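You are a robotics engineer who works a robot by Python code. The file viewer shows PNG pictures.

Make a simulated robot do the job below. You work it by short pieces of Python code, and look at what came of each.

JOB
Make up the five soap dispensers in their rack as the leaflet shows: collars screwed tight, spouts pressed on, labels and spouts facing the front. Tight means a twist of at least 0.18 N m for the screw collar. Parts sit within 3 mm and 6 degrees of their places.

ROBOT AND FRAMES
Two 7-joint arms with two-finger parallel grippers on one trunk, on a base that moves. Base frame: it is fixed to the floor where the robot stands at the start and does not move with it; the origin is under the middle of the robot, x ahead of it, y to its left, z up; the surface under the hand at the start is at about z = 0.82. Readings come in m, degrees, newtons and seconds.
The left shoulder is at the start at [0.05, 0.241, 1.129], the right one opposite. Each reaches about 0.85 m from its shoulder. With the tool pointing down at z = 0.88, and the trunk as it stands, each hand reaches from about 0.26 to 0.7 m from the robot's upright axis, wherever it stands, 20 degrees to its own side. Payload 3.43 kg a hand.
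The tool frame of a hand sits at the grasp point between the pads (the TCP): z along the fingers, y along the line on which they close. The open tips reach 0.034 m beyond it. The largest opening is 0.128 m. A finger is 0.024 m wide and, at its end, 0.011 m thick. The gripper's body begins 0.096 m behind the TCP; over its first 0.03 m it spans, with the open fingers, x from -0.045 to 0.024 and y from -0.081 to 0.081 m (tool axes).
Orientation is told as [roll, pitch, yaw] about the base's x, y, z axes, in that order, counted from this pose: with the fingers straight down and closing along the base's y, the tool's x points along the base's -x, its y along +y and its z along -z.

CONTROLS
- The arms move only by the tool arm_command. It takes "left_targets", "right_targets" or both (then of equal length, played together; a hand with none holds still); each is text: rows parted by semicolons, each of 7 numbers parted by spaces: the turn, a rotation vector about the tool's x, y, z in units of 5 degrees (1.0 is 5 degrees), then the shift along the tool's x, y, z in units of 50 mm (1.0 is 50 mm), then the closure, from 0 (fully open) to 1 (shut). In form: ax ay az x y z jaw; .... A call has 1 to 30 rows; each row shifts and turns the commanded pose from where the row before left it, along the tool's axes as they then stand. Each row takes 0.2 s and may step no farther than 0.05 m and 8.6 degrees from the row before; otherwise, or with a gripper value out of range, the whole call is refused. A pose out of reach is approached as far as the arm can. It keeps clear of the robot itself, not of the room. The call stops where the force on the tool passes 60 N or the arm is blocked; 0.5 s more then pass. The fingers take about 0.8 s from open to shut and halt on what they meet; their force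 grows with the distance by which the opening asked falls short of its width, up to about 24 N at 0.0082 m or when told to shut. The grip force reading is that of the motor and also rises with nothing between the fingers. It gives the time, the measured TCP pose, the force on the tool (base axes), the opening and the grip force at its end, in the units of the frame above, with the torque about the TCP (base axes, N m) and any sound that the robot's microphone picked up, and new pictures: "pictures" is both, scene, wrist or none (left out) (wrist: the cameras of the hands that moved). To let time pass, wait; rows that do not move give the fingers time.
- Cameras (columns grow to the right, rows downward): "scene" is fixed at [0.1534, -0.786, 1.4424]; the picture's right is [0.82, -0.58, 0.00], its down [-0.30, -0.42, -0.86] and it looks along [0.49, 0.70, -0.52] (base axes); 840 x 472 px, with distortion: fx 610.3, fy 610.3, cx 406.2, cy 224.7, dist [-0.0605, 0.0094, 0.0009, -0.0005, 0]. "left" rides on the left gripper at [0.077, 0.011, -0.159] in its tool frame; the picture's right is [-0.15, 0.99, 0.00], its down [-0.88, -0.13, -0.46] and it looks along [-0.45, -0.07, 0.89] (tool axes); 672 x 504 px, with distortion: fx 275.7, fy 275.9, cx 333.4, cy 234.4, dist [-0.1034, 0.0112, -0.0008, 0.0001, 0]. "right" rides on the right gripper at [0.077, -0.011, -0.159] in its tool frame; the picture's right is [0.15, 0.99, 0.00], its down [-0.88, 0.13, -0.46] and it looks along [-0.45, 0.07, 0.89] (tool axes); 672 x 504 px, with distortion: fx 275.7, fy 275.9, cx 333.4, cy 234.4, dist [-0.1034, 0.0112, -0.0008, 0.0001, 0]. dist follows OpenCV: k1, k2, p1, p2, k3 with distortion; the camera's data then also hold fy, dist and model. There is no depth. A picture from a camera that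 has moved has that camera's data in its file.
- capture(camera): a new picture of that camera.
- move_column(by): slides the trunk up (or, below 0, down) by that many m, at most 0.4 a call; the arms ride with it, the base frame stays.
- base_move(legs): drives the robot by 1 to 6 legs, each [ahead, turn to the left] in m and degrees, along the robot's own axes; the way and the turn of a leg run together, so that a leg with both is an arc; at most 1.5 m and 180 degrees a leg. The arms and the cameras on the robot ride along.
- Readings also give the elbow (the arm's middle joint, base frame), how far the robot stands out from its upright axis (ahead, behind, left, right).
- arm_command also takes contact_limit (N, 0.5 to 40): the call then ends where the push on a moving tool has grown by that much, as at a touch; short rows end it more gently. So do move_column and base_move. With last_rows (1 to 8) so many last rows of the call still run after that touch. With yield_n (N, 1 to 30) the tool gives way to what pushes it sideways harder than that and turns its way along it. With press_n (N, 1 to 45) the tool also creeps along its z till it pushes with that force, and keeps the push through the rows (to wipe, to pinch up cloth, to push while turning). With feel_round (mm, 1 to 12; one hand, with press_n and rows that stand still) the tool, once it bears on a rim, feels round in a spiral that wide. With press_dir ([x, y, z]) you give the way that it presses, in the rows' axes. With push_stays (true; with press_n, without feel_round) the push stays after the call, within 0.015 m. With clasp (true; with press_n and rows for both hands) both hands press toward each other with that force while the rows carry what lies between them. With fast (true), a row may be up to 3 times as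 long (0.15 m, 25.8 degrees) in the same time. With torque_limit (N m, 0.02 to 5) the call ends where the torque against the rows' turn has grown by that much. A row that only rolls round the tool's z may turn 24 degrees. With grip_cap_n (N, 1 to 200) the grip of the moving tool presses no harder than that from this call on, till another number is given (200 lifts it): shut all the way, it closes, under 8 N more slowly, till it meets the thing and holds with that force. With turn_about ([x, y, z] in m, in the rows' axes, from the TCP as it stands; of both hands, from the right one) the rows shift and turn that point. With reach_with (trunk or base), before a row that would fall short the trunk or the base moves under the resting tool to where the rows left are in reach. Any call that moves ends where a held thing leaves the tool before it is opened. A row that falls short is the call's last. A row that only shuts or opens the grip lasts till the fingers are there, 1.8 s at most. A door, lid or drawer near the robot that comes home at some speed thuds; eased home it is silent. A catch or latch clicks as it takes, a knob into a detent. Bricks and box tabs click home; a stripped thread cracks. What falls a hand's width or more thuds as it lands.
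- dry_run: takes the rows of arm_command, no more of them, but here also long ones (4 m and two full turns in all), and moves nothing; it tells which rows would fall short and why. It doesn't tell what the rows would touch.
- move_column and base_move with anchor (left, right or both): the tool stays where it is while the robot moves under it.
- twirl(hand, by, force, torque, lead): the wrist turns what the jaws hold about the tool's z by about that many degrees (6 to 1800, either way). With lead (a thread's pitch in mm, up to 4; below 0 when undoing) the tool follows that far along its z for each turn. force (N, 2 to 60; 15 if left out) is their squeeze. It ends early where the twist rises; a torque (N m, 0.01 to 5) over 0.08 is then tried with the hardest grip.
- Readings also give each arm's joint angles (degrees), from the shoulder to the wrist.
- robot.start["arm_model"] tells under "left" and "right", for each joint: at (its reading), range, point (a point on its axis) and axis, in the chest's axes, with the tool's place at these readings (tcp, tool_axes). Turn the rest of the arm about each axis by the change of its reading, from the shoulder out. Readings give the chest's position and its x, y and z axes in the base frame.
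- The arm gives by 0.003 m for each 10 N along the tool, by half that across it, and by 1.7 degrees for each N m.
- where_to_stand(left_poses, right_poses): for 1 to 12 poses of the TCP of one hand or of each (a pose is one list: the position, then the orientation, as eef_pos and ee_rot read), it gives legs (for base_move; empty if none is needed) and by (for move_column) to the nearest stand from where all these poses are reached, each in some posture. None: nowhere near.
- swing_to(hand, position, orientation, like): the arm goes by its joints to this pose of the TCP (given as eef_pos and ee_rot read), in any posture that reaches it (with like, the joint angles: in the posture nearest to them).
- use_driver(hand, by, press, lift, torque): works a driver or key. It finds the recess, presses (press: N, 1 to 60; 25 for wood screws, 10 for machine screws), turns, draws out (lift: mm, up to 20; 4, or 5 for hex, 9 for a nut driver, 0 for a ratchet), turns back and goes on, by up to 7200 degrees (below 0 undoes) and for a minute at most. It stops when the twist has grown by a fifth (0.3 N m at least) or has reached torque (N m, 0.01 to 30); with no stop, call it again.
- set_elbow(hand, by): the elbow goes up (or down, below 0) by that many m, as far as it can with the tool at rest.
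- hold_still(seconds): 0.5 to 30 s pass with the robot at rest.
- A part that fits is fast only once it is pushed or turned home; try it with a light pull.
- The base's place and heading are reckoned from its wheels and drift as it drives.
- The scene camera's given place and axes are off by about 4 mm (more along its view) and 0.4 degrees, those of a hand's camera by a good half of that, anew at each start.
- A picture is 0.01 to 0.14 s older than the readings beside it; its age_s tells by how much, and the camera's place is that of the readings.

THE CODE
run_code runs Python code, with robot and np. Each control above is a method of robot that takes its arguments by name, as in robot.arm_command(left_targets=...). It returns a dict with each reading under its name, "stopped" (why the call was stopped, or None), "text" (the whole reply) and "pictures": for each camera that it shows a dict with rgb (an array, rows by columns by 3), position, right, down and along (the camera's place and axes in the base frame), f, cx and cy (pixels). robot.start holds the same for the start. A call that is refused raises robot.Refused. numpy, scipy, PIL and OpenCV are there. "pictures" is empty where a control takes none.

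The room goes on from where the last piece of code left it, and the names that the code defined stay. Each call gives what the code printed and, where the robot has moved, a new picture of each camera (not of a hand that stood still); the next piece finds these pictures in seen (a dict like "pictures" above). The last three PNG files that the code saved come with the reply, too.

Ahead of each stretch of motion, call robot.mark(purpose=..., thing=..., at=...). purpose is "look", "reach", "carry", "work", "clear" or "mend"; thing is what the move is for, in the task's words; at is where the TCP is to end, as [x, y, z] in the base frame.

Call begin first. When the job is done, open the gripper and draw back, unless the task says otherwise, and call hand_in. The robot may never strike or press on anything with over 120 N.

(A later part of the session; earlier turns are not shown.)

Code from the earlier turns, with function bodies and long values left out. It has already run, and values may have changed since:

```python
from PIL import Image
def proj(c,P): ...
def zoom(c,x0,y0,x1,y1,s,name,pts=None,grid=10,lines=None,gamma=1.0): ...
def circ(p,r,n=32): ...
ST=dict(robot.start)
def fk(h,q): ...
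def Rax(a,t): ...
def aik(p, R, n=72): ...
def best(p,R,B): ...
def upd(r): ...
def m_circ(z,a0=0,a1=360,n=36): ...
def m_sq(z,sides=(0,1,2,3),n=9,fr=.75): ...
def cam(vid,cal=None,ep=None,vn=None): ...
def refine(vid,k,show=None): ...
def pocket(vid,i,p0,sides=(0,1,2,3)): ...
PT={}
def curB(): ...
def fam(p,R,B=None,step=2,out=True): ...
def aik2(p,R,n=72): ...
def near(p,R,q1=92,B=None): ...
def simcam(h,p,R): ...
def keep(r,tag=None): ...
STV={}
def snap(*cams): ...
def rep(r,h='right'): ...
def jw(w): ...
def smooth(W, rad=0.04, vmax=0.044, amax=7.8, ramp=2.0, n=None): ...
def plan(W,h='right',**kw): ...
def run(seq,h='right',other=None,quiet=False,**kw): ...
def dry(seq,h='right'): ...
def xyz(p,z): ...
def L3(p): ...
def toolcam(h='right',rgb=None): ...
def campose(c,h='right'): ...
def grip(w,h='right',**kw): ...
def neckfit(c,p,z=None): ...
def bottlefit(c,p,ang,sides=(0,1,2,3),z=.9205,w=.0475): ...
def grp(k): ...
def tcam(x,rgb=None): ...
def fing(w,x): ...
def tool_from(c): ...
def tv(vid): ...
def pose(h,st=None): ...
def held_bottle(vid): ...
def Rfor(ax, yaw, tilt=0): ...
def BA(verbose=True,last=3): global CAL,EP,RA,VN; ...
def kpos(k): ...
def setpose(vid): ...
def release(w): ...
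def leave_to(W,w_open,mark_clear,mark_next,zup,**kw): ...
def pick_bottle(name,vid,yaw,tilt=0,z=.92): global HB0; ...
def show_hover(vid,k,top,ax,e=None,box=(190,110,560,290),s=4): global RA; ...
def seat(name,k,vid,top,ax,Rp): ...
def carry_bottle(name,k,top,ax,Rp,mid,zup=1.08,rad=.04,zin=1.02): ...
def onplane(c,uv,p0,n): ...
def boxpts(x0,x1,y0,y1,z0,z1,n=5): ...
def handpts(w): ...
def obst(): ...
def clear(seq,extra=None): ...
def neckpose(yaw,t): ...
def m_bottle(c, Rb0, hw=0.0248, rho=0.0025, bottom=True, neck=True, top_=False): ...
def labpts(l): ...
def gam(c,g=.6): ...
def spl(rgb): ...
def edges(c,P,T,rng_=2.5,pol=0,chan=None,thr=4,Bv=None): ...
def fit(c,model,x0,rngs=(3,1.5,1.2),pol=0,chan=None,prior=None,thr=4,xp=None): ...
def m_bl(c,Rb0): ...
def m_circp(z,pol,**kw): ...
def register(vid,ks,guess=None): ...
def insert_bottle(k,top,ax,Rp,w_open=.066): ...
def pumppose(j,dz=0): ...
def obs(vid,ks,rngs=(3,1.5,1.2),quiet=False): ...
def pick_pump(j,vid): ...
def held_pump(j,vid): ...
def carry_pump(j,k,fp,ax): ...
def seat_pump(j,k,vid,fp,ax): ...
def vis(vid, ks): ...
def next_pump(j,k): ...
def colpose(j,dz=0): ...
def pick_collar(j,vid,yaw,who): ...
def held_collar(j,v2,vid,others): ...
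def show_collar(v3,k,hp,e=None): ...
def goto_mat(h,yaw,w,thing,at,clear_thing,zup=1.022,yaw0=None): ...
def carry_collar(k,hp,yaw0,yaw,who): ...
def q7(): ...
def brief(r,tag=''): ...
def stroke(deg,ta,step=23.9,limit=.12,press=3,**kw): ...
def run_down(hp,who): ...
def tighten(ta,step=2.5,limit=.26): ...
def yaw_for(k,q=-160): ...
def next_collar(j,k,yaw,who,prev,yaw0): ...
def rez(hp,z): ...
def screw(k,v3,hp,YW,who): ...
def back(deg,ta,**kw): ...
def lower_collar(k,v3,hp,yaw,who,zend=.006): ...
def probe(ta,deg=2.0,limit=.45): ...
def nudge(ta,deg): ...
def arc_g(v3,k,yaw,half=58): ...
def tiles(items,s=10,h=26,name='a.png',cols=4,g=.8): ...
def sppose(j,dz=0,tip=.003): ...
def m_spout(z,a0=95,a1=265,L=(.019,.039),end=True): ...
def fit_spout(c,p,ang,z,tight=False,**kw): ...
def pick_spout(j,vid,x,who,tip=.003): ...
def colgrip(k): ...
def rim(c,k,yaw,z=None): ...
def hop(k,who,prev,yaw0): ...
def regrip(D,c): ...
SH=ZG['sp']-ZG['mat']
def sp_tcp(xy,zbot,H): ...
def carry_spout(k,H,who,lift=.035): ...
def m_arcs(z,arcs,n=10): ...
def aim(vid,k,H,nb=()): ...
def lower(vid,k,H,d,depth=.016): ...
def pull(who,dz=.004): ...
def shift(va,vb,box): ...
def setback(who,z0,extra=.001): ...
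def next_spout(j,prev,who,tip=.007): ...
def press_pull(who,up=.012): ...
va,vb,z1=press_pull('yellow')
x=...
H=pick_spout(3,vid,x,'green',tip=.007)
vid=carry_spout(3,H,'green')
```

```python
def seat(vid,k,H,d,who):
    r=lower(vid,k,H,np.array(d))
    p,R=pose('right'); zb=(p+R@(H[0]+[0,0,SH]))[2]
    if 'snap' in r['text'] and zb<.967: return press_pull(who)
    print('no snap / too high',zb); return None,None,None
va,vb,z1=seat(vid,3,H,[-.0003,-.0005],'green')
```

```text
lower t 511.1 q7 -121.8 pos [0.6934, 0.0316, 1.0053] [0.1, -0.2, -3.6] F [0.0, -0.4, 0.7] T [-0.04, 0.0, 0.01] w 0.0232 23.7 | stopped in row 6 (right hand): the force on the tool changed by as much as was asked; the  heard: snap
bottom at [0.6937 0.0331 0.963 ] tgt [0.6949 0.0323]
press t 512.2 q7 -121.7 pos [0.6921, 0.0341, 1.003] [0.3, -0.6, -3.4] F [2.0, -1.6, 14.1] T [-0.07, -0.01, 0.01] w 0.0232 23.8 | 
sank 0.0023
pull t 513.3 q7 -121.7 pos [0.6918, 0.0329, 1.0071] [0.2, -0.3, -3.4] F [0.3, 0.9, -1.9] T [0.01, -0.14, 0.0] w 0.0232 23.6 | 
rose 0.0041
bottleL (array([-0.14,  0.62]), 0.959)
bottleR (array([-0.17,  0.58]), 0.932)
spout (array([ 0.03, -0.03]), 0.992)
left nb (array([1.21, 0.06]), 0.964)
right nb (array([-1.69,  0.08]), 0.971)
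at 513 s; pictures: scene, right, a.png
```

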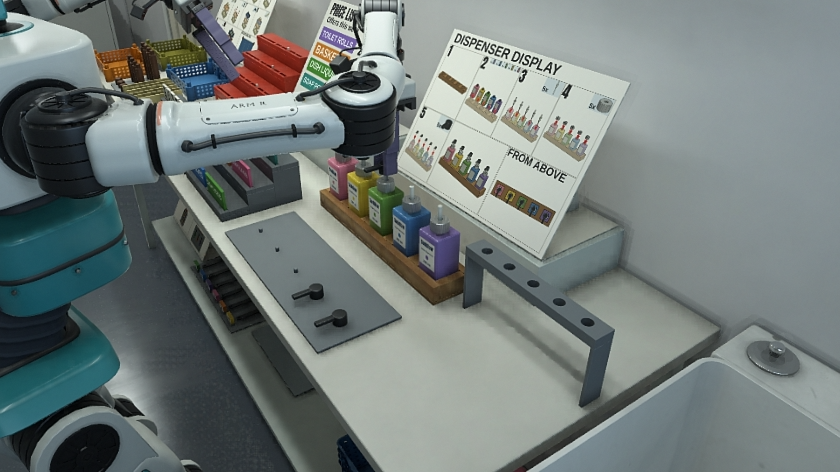

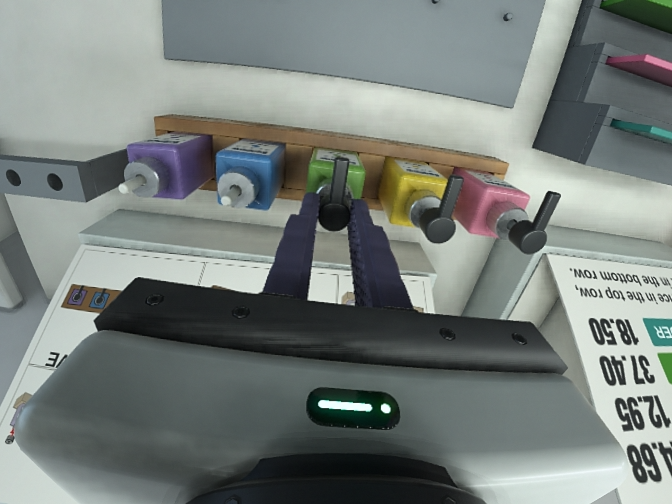

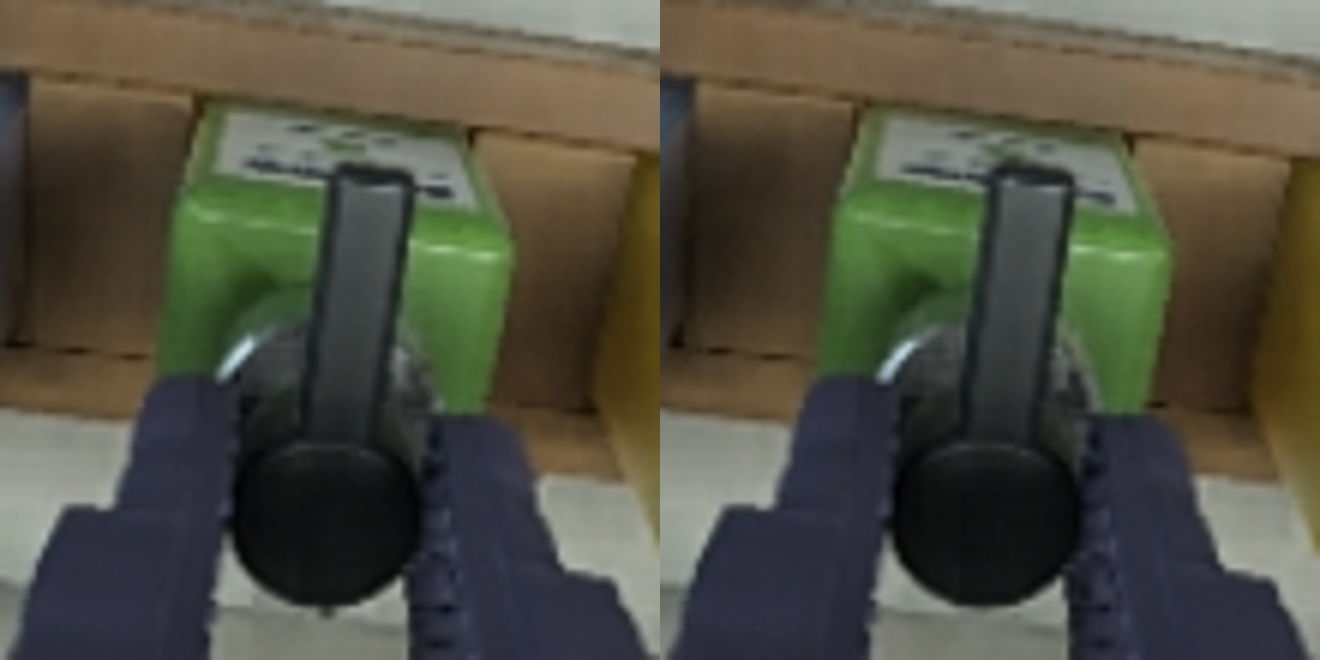

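```python
r=setback('green',z1+.0012)
if abs(ST['right_eef_pos'][2]-z1)<.0025:
    vid,x=next_spout(4,'green','blue')
```

```text
down t 514.3 q7 -121.9 pos [0.6922, 0.0324, 1.0045] [0.1, -0.1, -3.5] F [1.0, -0.3, 2.1] T [0.02, -0.02, 0.0] w 0.0232 23.8 | 
open t 515.1 q7 -121.7 pos [0.6918, 0.0328, 1.003] [0.1, -0.1, -3.5] F [-0.4, -0.2, 0.2] T [-0.01, 0.01, -0.02] w 0.0383 0.1 | 
10 every row is in reach
t 517.6 stop: None pos [0.5004, -0.0427, 0.8928] [0.2, 0.0, -3.4] F [0.5, -0.7, -0.7] T [0.0, -0.01, 0.0] w 0.0383 0.1 q [70.5, 65.5, -81.6, 128.3, -102.1, 87.5, -99.8] cz 1.1911
   >> right joints allow a turn about the tool's z of: [270.0, -70.0]
   >> stops so far: 1, the hardest at 62 N
spout [ 0.5025 -0.0408] 177.7 [11.54  4.98 41.84] 0.07 45
[-0.0003  0.0008] [ 0.5028 -0.0417  0.8906]
at 518 s; pictures: scene, right, a.png
```

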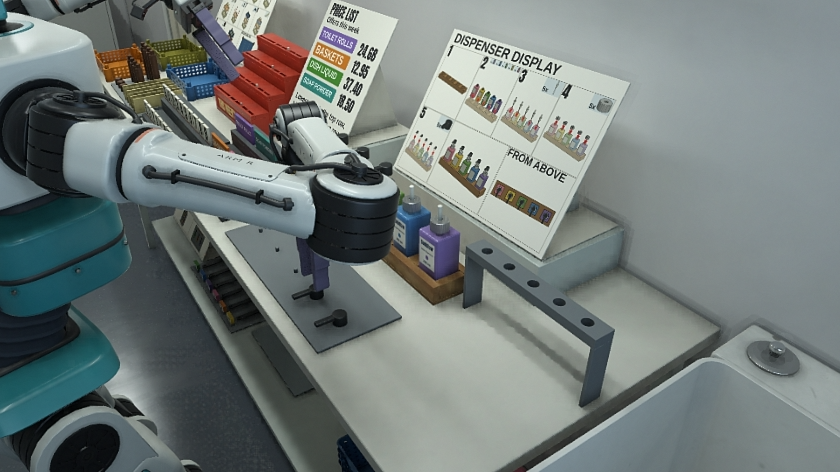

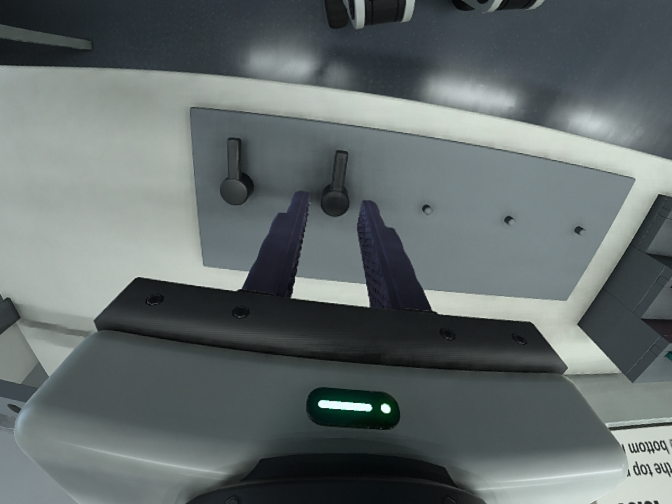

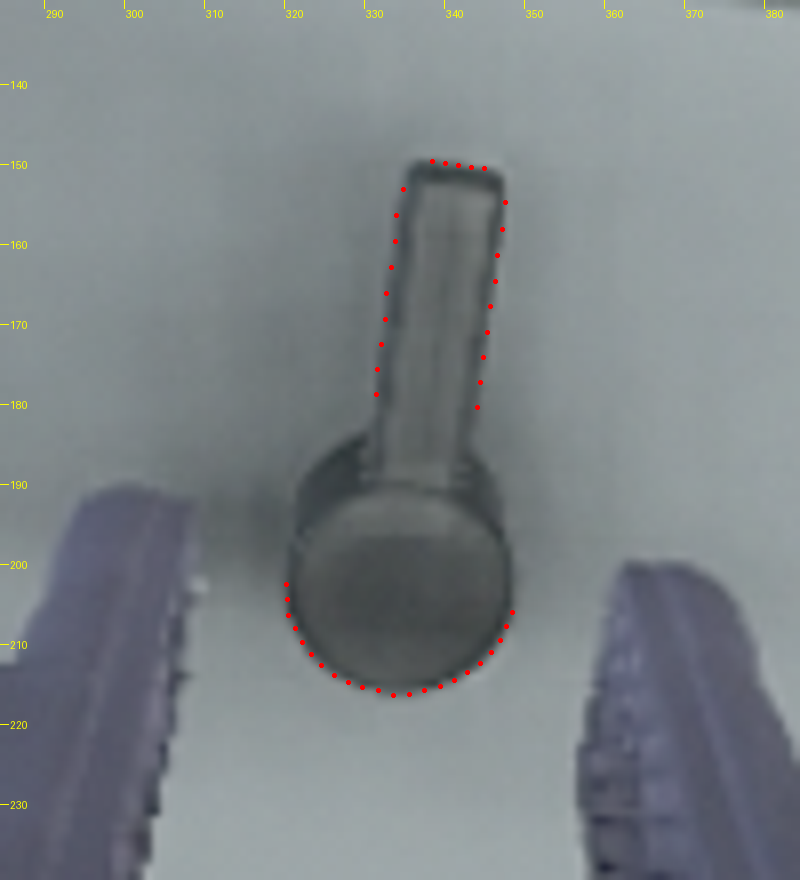

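```python
print(ST['right_elbow'])
H=pick_spout(4,vid,x,'blue',tip=.007)
print(H)
```

```text
[0.4123, -0.3292, 1.1439]
down t 519.1 q7 -100.9 pos [0.4997, -0.0412, 0.8646] [0.0, 0.0, -2.1] F [-0.5, 0.1, -0.4] T [0.01, -0.04, 0.0] w 0.036 0.1 | 
grip t 519.6 q7 -100.9 pos [0.4997, -0.0414, 0.8645] [0.0, 0.0, -2.1] F [-0.7, -0.3, -0.5] T [-0.02, -0.05, 0.03] w 0.023 23.8 | 
spout [ 0.5028 -0.0408] 178.0 [11.45  5.   42.2 ] 0.07 45
held top centre mm [-0.49 -0.06 22.08] nozzle off 0.2 tool [ 0.5024 -0.0408  0.8639] [-0.0483  0.2044 -2.2395]
(array([-0.0005, -0.0001,  0.0221]), np.float64(0.2165017177067604), np.float64(-2.259514553359139), '85right')
at 520 s; pictures: scene, right, a.png
```

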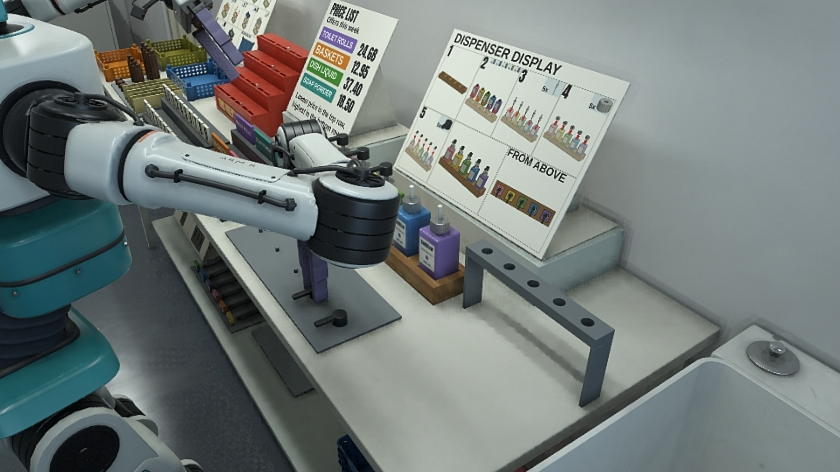

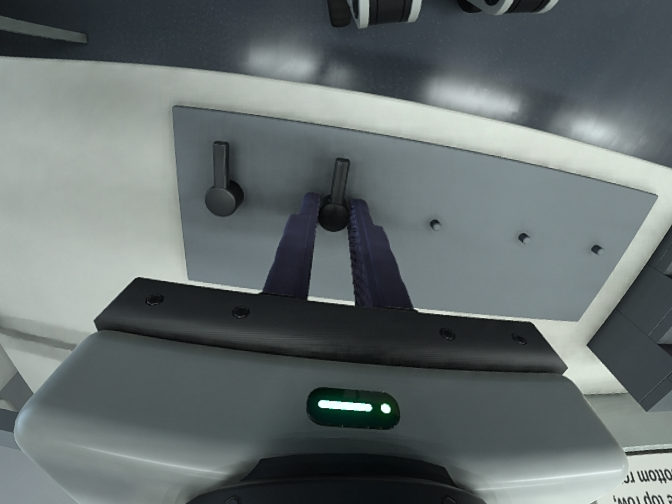

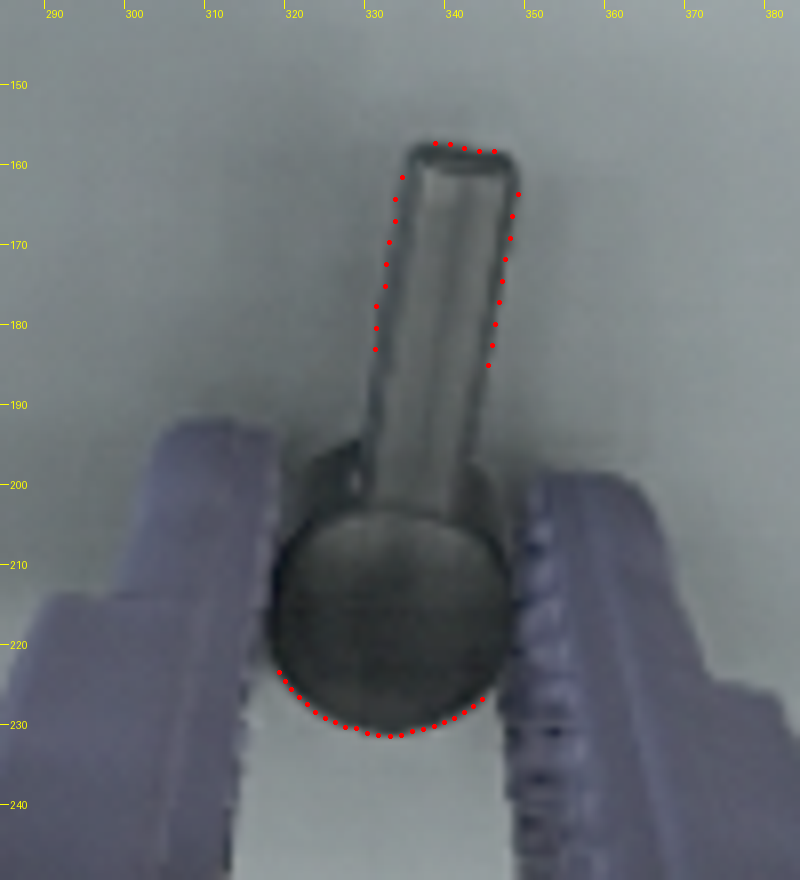

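```python
vid=carry_spout(4,H,'blue',lift=.04)
d0,ds=aim(vid,4,H,(5,))
```

```text
10 every row is in reach
t 522.1 stop: None pos [0.6893, -0.0503, 1.023] [0.2, -0.4, -3.1] F [0.6, -0.6, 0.6] T [0.03, -0.01, -0.01] w 0.023 24.5 q [88.8, 48.4, -75.8, 82.8, -92.7, 102.6, -128.7] cz 1.1915
   >> right joints allow a turn about the tool's z of: [300.0, -40.0]
   >> stops so far: 1, the hardest at 62 N
own rim [-0.14  0.45] 0.13 18
rim 5 [-0.95  1.28] 0.31 15.4
spout [ 0.6902 -0.0501] 177.0 [11.82  4.93 42.19] 0.14 45
held now [-0.11 -0.09 22.08] bottom at [ 0.6907 -0.0501  0.9801]
at 522 s; pictures: scene, right, a.png
```

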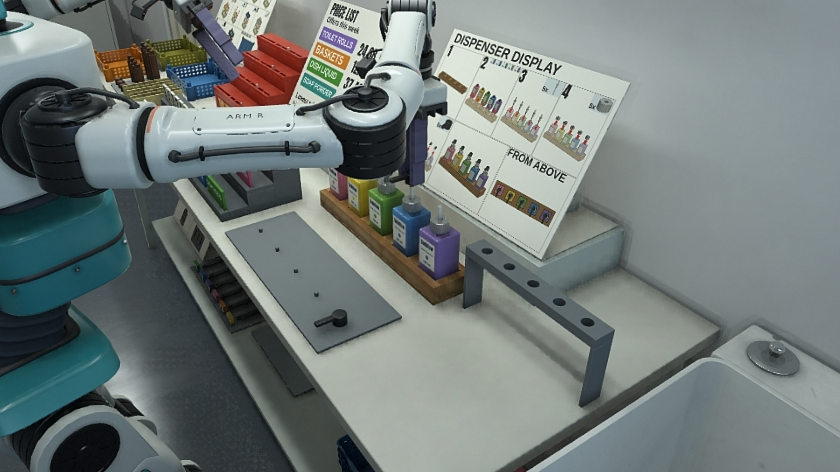

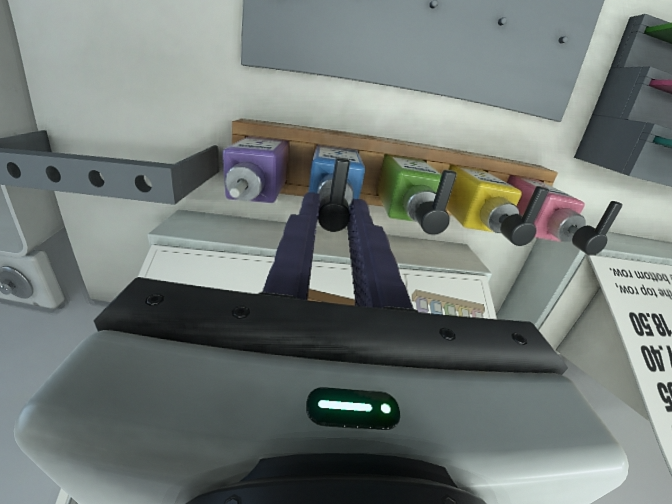

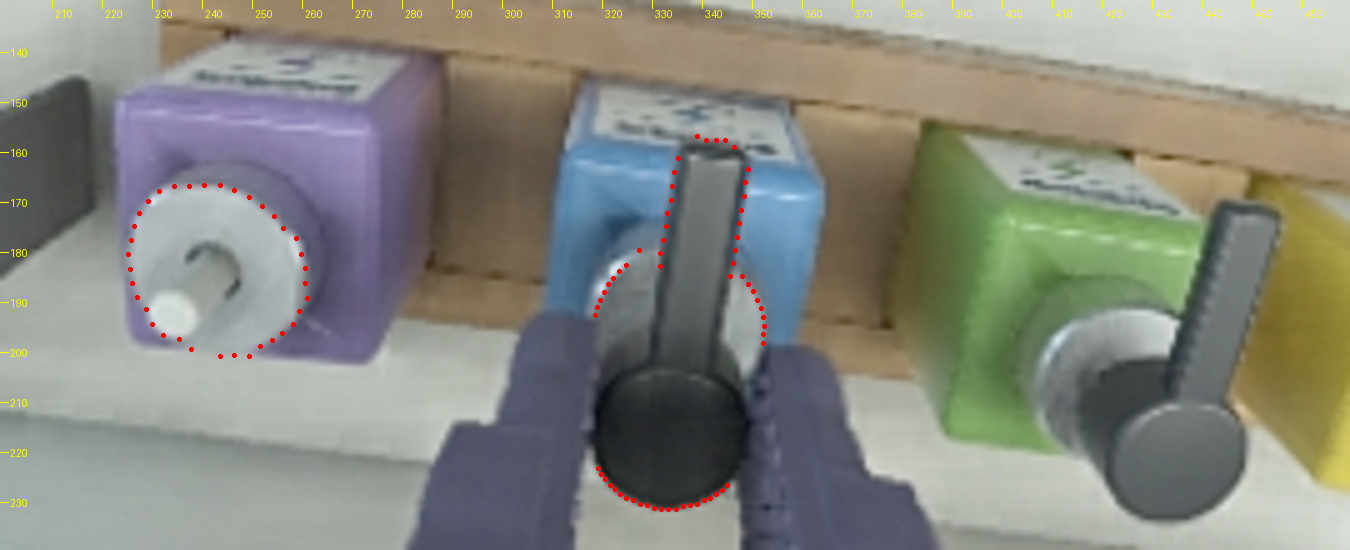

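```python
va,vb,z1=seat(vid,4,H,[-.0002,.0004],'blue')
```

```text
lower t 524.0 q7 -128.9 pos [0.6904, -0.0482, 1.0047] [0.0, 0.3, -3.1] F [0.6, 0.2, -0.9] T [-0.01, -0.02, -0.01] w 0.023 23.6 | stopped in row 7 (right hand): the force on the tool changed by as much as was asked; the  heard: snap
bottom at [ 0.6909 -0.0482  0.9643] tgt [ 0.6917 -0.0483]
press t 525.0 q7 -128.9 pos [0.6903, -0.0481, 1.0044] [0.1, 0.0, -3.1] F [-1.9, -3.0, 14.3] T [-0.08, 0.07, 0.01] w 0.023 24.0 | 
sank 0.0003
pull t 526.0 q7 -128.9 pos [0.6889, -0.0468, 1.0093] [0.0, 0.2, -3.1] F [0.7, 0.0, -1.1] T [-0.04, -0.04, 0.0] w 0.023 23.7 | 
rose 0.0049
bottleL (array([-0.1 ,  0.13]), 0.988)
bottleR (array([-0.11,  0.16]), 0.983)
spout (array([-0.  , -0.04]), 0.992)
left nb (array([ 1.37, -0.94]), 0.963)
right nb (array([-1.48, -1.18]), 0.956)
at 526 s; pictures: scene, right, a.png
```

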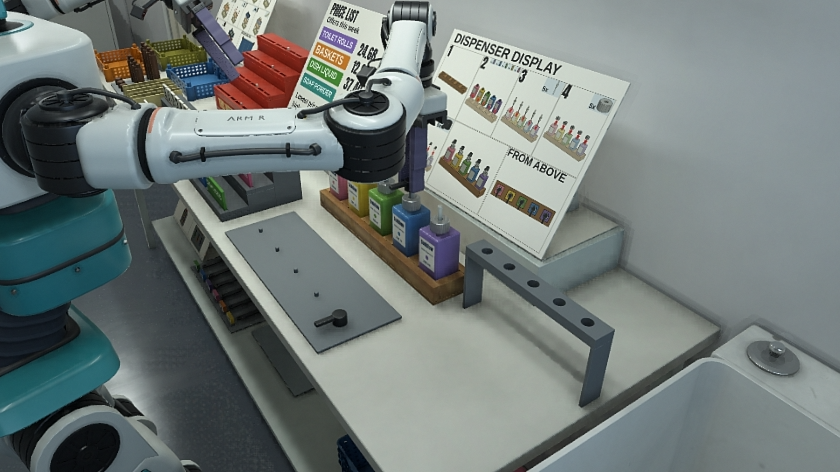

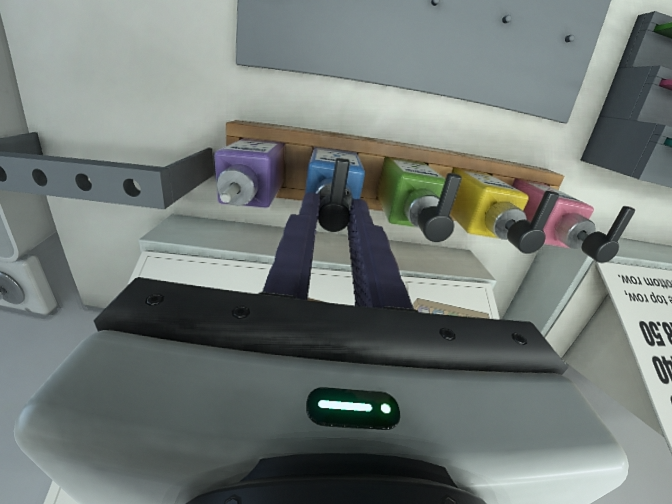

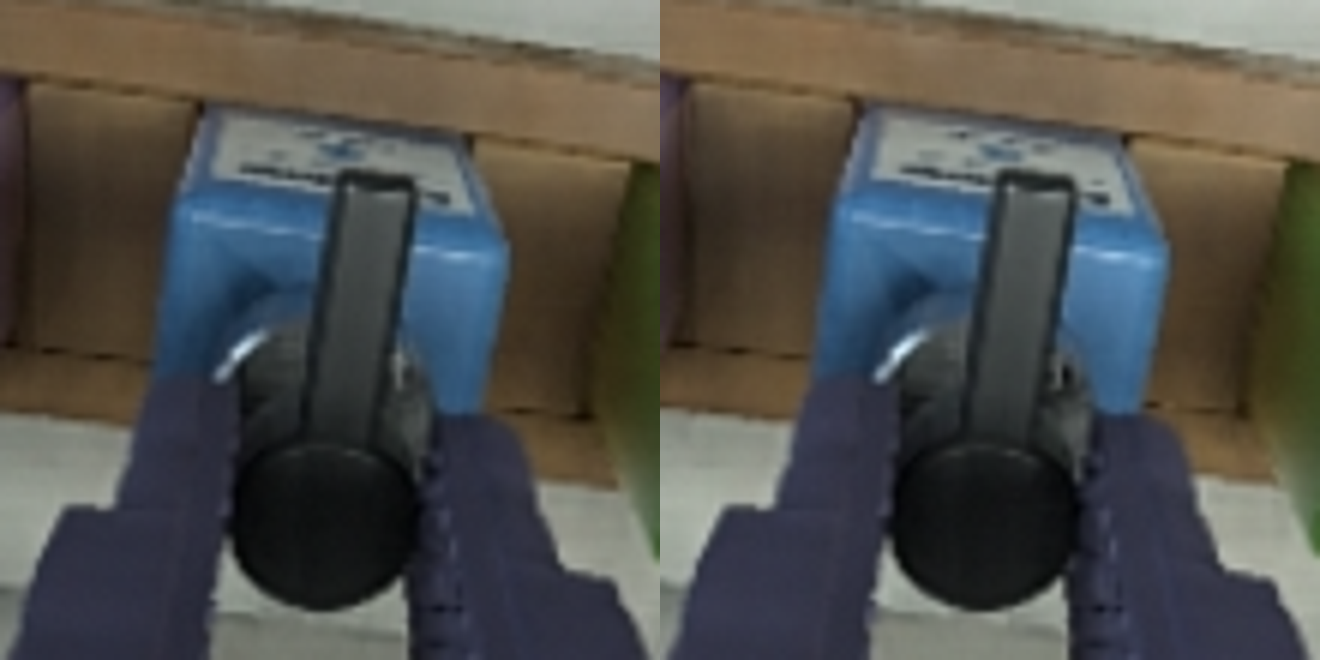

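```python
r=setback('blue',z1+.0008)
if abs(ST['right_eef_pos'][2]-z1)<.0025:
    vid,x=next_spout(5,'blue','purple')
    print(ST['right_elbow'])
```

```text
down t 526.8 q7 -129.0 pos [0.6904, -0.0483, 1.0048] [0.0, 0.3, -3.1] F [0.1, -0.9, 2.4] T [-0.02, -0.03, -0.01] w 0.023 24.3 | 
open t 527.6 q7 -128.9 pos [0.6902, -0.0483, 1.0038] [0.0, 0.3, -3.1] F [0.9, -0.4, 0.7] T [0.0, -0.01, 0.0] w 0.0383 0.2 | 
10 every row is in reach
t 530.1 stop: None pos [0.495, -0.1224, 0.8891] [0.1, 0.0, -3.5] F [-0.3, 0.0, -0.3] T [-0.02, -0.01, -0.01] w 0.0383 0.0 q [67.2, 81.7, -80.4, 130.1, -101.0, 82.1, -113.3] cz 1.1933
   >> right joints allow a turn about the tool's z of: [280.0, -60.0]
   >> stops so far: 1, the hardest at 62 N
spout [ 0.5002 -0.1223] 177.9 [11.65  4.96 42.31] 0.08 45
[ 0.002  -0.0007] [ 0.4982 -0.1216  0.8899]
[0.343, -0.3794, 1.168]
at 530 s; pictures: scene, right, a.png
```

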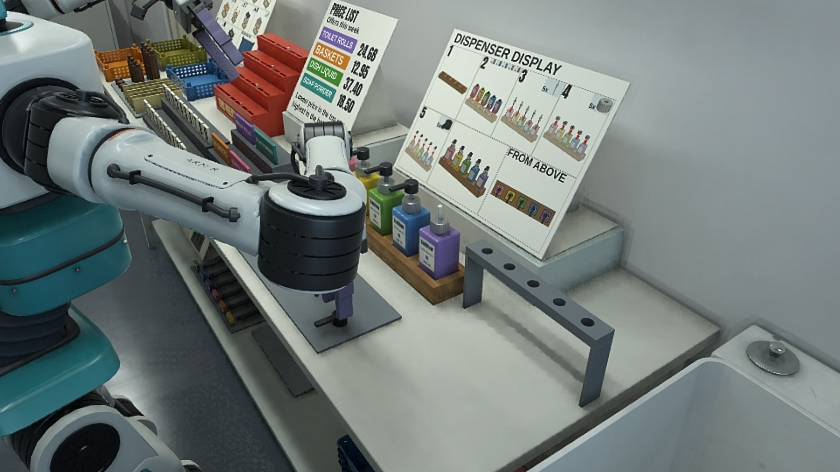

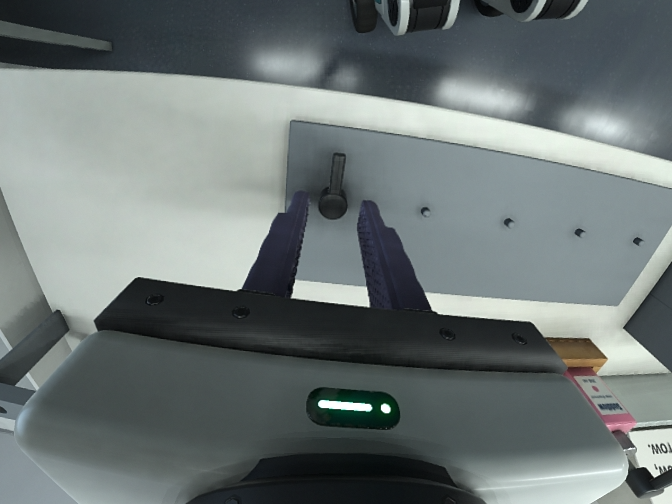

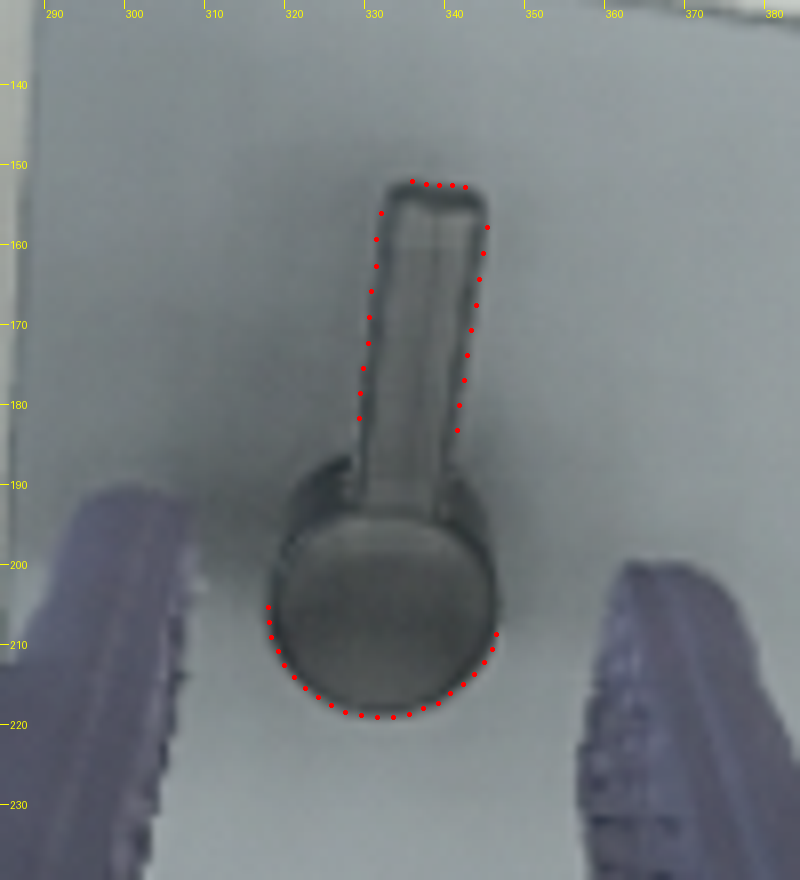

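```python
for i in sorted(STV):
    s=STV[i]
    if 'right_eef_pos' in s and s['clock']>250 and s['clock']<447: print(i,s['clock'],s['right_eef_pos'],s['right_ee_rot'],s['right_grip_width'],s['right_joint angles'][6])
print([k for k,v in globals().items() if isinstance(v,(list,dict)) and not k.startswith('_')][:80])
```

```text
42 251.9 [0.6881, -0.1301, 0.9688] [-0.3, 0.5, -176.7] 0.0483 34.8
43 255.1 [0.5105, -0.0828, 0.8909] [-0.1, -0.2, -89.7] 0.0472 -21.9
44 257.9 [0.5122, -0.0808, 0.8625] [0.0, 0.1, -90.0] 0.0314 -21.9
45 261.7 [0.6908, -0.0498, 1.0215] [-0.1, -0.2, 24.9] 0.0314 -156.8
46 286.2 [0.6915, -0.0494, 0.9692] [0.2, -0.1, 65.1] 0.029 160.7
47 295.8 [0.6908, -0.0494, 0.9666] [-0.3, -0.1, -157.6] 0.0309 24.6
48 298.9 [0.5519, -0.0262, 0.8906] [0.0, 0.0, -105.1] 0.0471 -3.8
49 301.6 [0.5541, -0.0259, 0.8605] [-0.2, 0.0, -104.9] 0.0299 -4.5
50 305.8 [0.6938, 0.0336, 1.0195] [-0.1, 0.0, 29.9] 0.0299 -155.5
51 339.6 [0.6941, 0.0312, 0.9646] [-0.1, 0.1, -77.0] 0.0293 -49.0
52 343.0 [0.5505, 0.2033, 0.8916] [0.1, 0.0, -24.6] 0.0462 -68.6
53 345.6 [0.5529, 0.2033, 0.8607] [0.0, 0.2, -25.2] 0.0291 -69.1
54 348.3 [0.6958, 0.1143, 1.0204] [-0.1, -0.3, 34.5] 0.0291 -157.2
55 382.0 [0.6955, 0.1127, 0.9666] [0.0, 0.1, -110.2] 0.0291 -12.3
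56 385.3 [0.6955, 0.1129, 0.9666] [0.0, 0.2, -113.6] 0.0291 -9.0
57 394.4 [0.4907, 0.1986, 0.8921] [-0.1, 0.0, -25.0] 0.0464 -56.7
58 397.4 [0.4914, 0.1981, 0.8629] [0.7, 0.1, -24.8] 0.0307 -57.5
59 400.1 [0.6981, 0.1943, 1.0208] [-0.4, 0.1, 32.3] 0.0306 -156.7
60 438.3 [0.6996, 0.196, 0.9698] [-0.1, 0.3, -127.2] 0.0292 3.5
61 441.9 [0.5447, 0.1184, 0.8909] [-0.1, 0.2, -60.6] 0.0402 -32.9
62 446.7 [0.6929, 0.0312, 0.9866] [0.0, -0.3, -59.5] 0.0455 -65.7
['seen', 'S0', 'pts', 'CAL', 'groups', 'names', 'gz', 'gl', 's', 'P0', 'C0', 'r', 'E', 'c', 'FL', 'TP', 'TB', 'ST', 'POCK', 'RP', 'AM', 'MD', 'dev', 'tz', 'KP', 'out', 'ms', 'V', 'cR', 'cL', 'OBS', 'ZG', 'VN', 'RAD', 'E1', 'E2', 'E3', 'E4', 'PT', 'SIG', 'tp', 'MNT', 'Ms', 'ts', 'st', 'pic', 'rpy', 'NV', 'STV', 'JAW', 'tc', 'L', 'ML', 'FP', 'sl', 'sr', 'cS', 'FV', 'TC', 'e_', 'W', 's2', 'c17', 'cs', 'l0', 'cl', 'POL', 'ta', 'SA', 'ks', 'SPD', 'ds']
at 530 s; pictures: none, as the robot has not moved
```

```python
H=pick_spout(5,vid,x,'purple',tip=.007)
print(H)
```

```text
down t 531.5 q7 -114.6 pos [0.4993, -0.1235, 0.8634] [0.0, 0.1, -2.5] F [1.5, -0.3, -0.4] T [-0.05, -0.06, 0.01] w 0.0358 0.1 | 
grip t 532.0 q7 -114.6 pos [0.4993, -0.1236, 0.8634] [0.0, 0.1, -2.5] F [0.9, 0.3, 0.4] T [-0.02, 0.01, 0.0] w 0.0233 23.8 | 
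spout [ 0.4992 -0.1227] 178.0 [11.49  5.   42.19] 0.08 45
held top centre mm [ 1.18 -0.02 21.48] nozzle off 0.6 tool [ 0.5005 -0.1227  0.863 ] [-0.1256  0.1266 -2.5858]
(array([ 0.0012, -0.    ,  0.0215]), np.float64(0.5969434442461228), np.float64(-2.1192558943922393), '90right')
at 532 s; pictures: scene, right, a.png
```

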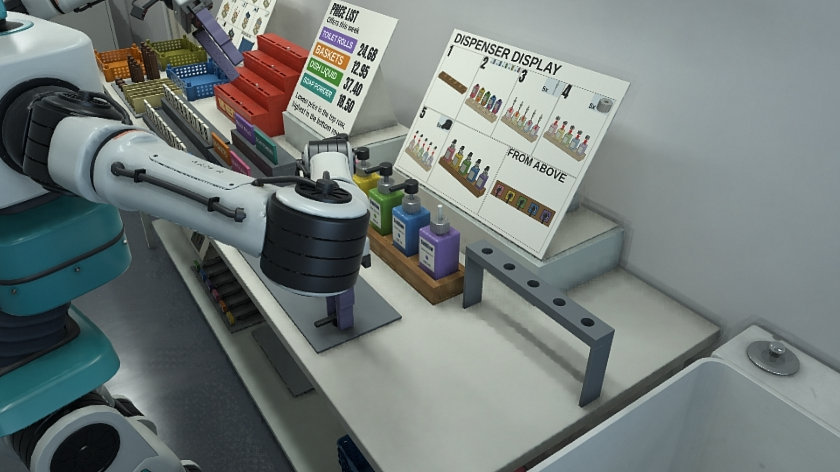

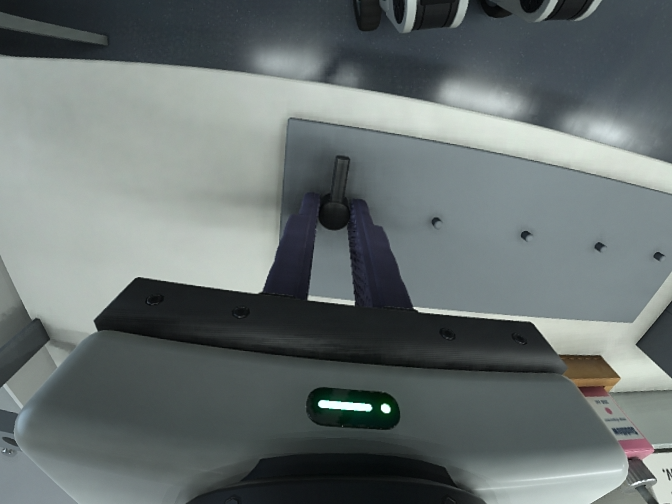

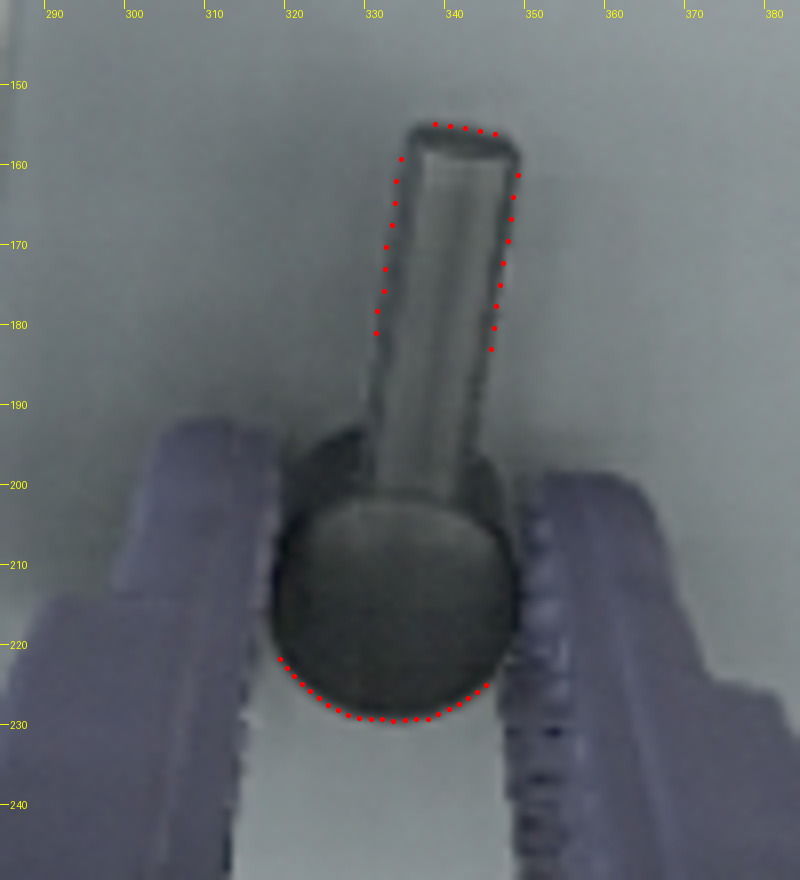

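```python
vid=carry_spout(5,H,'purple',lift=.04)
d0,ds=aim(vid,5,H,())
```

```text
10 every row is in reach
t 534.5 stop: None pos [0.6865, -0.1323, 1.0225] [0.2, -0.5, -3.4] F [-0.6, -0.7, -0.1] T [-0.01, -0.02, 0.01] w 0.0233 23.7 q [87.6, 58.3, -73.9, 83.6, -93.0, 103.4, -137.5] cz 1.1893
   >> right joints allow a turn about the tool's z of: [310.0, -30.0]
   >> stops so far: 1, the hardest at 62 N
own rim [ 0.2  -0.51] 0.08 17
spout [ 0.687  -0.1311] 177.2 [11.49  4.98 42.19] 0.07 45
held now [ 1.12  0.02 21.48] bottom at [ 0.6871 -0.1311  0.9828]
at 534 s; pictures: scene, right, a.png
```

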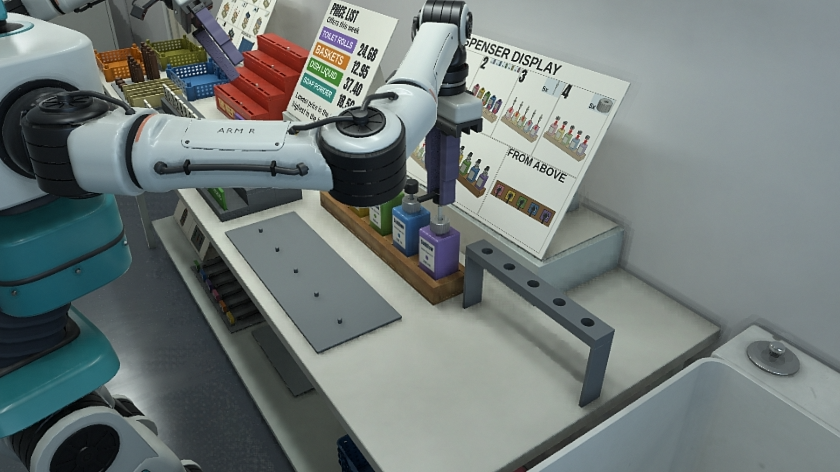

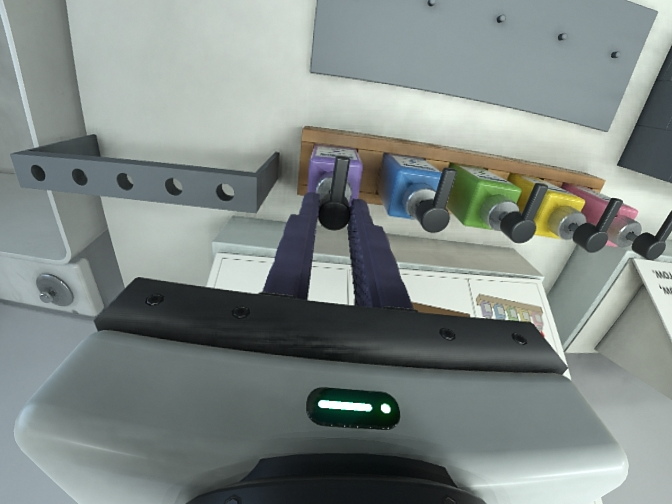

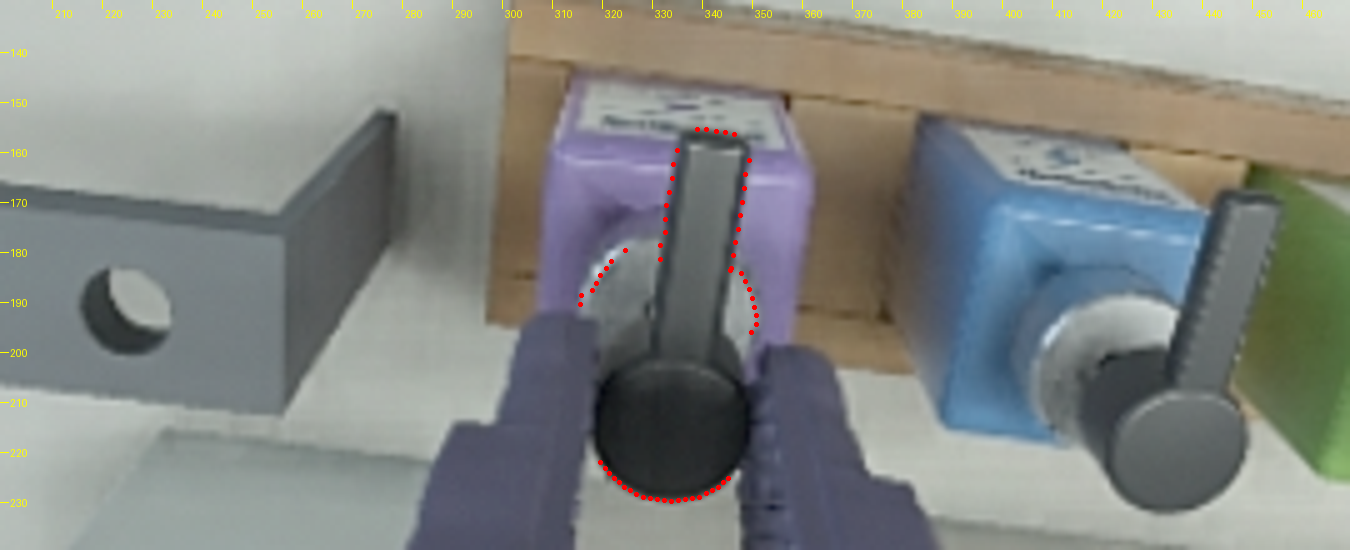

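```python
c=cam(vid)
A=[]
for i,d in enumerate(([.0002,-.0005],[-.0008,-.0008])):
    zoom(c,305,165,360,215,12,'t%d.png'%i,pts=proj(c,circ(PT['d5']+[*d,0],.0152,48)),gamma=.9); A.append(Image.open('t%d.png'%i).copy())
im=Image.new('RGB',(1320,600)); im.paste(A[0],(0,0)); im.paste(A[1],(660,0)); im.save('a.png')
import os; os.remove('t0.png'); os.remove('t1.png')
```

```text
at 534 s; pictures: a.png
```

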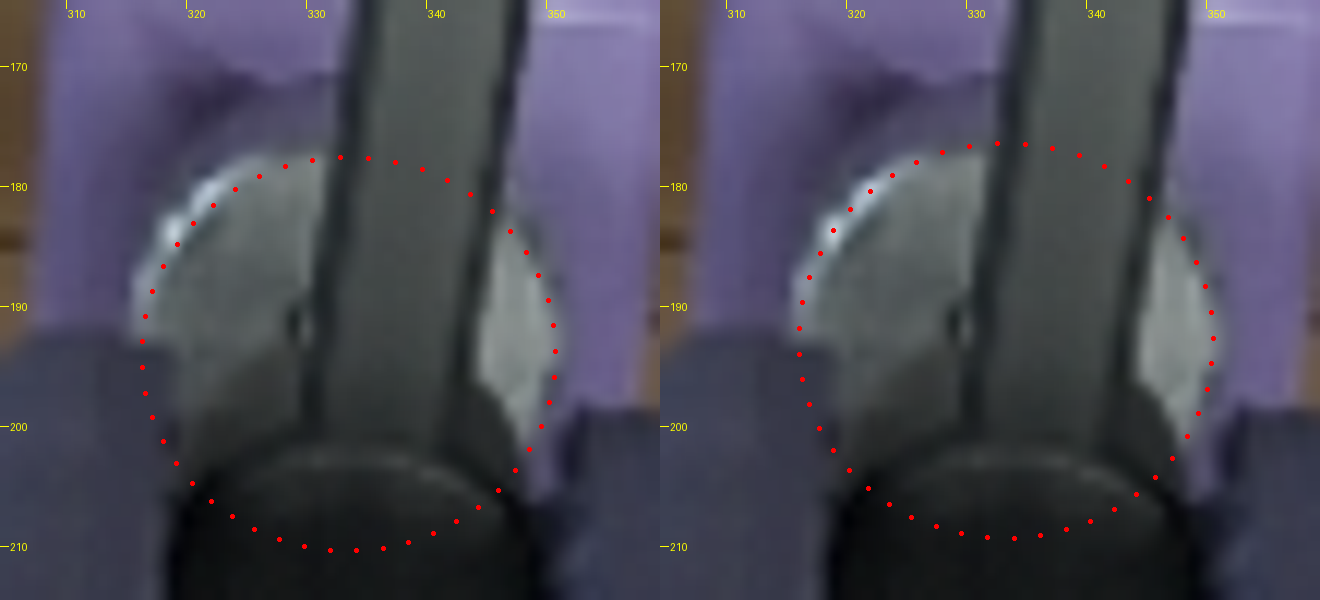

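```python
va,vb,z1=seat(vid,5,H,[-.0005,-.0006],'purple')
```

```text
lower t 536.3 q7 -137.9 pos [0.6875, -0.1337, 1.0033] [0.3, 0.1, -3.5] F [0.1, -0.7, 0.7] T [-0.09, 0.06, -0.01] w 0.0233 24.3 | stopped in row 7 (right hand): the force on the tool changed by as much as was asked; the  heard: snap
bottom at [ 0.688  -0.1314  0.9639] tgt [ 0.6881 -0.1311]
press t 537.3 q7 -137.9 pos [0.6864, -0.1311, 1.0045] [0.4, -0.2, -3.6] F [-1.1, -1.3, 14.6] T [-0.12, 0.06, 0.01] w 0.0233 24.1 | 
sank -0.0012
pull t 538.4 q7 -137.9 pos [0.6888, -0.1308, 1.008] [0.3, 0.2, -3.5] F [0.5, 0.9, -0.7] T [0.08, -0.04, -0.04] w 0.0233 24.0 | 
rose 0.0035
bottleL (array([0.04, 0.17]), 0.983)
bottleR (array([0.21, 0.13]), 0.982)
spout (array([-0.  , -0.02]), 0.997)
left nb (array([ 1.82, -1.17]), 0.992)
right nb (array([-1.2 , -1.39]), 0.962)
at 538 s; pictures: scene, right, a.png
```

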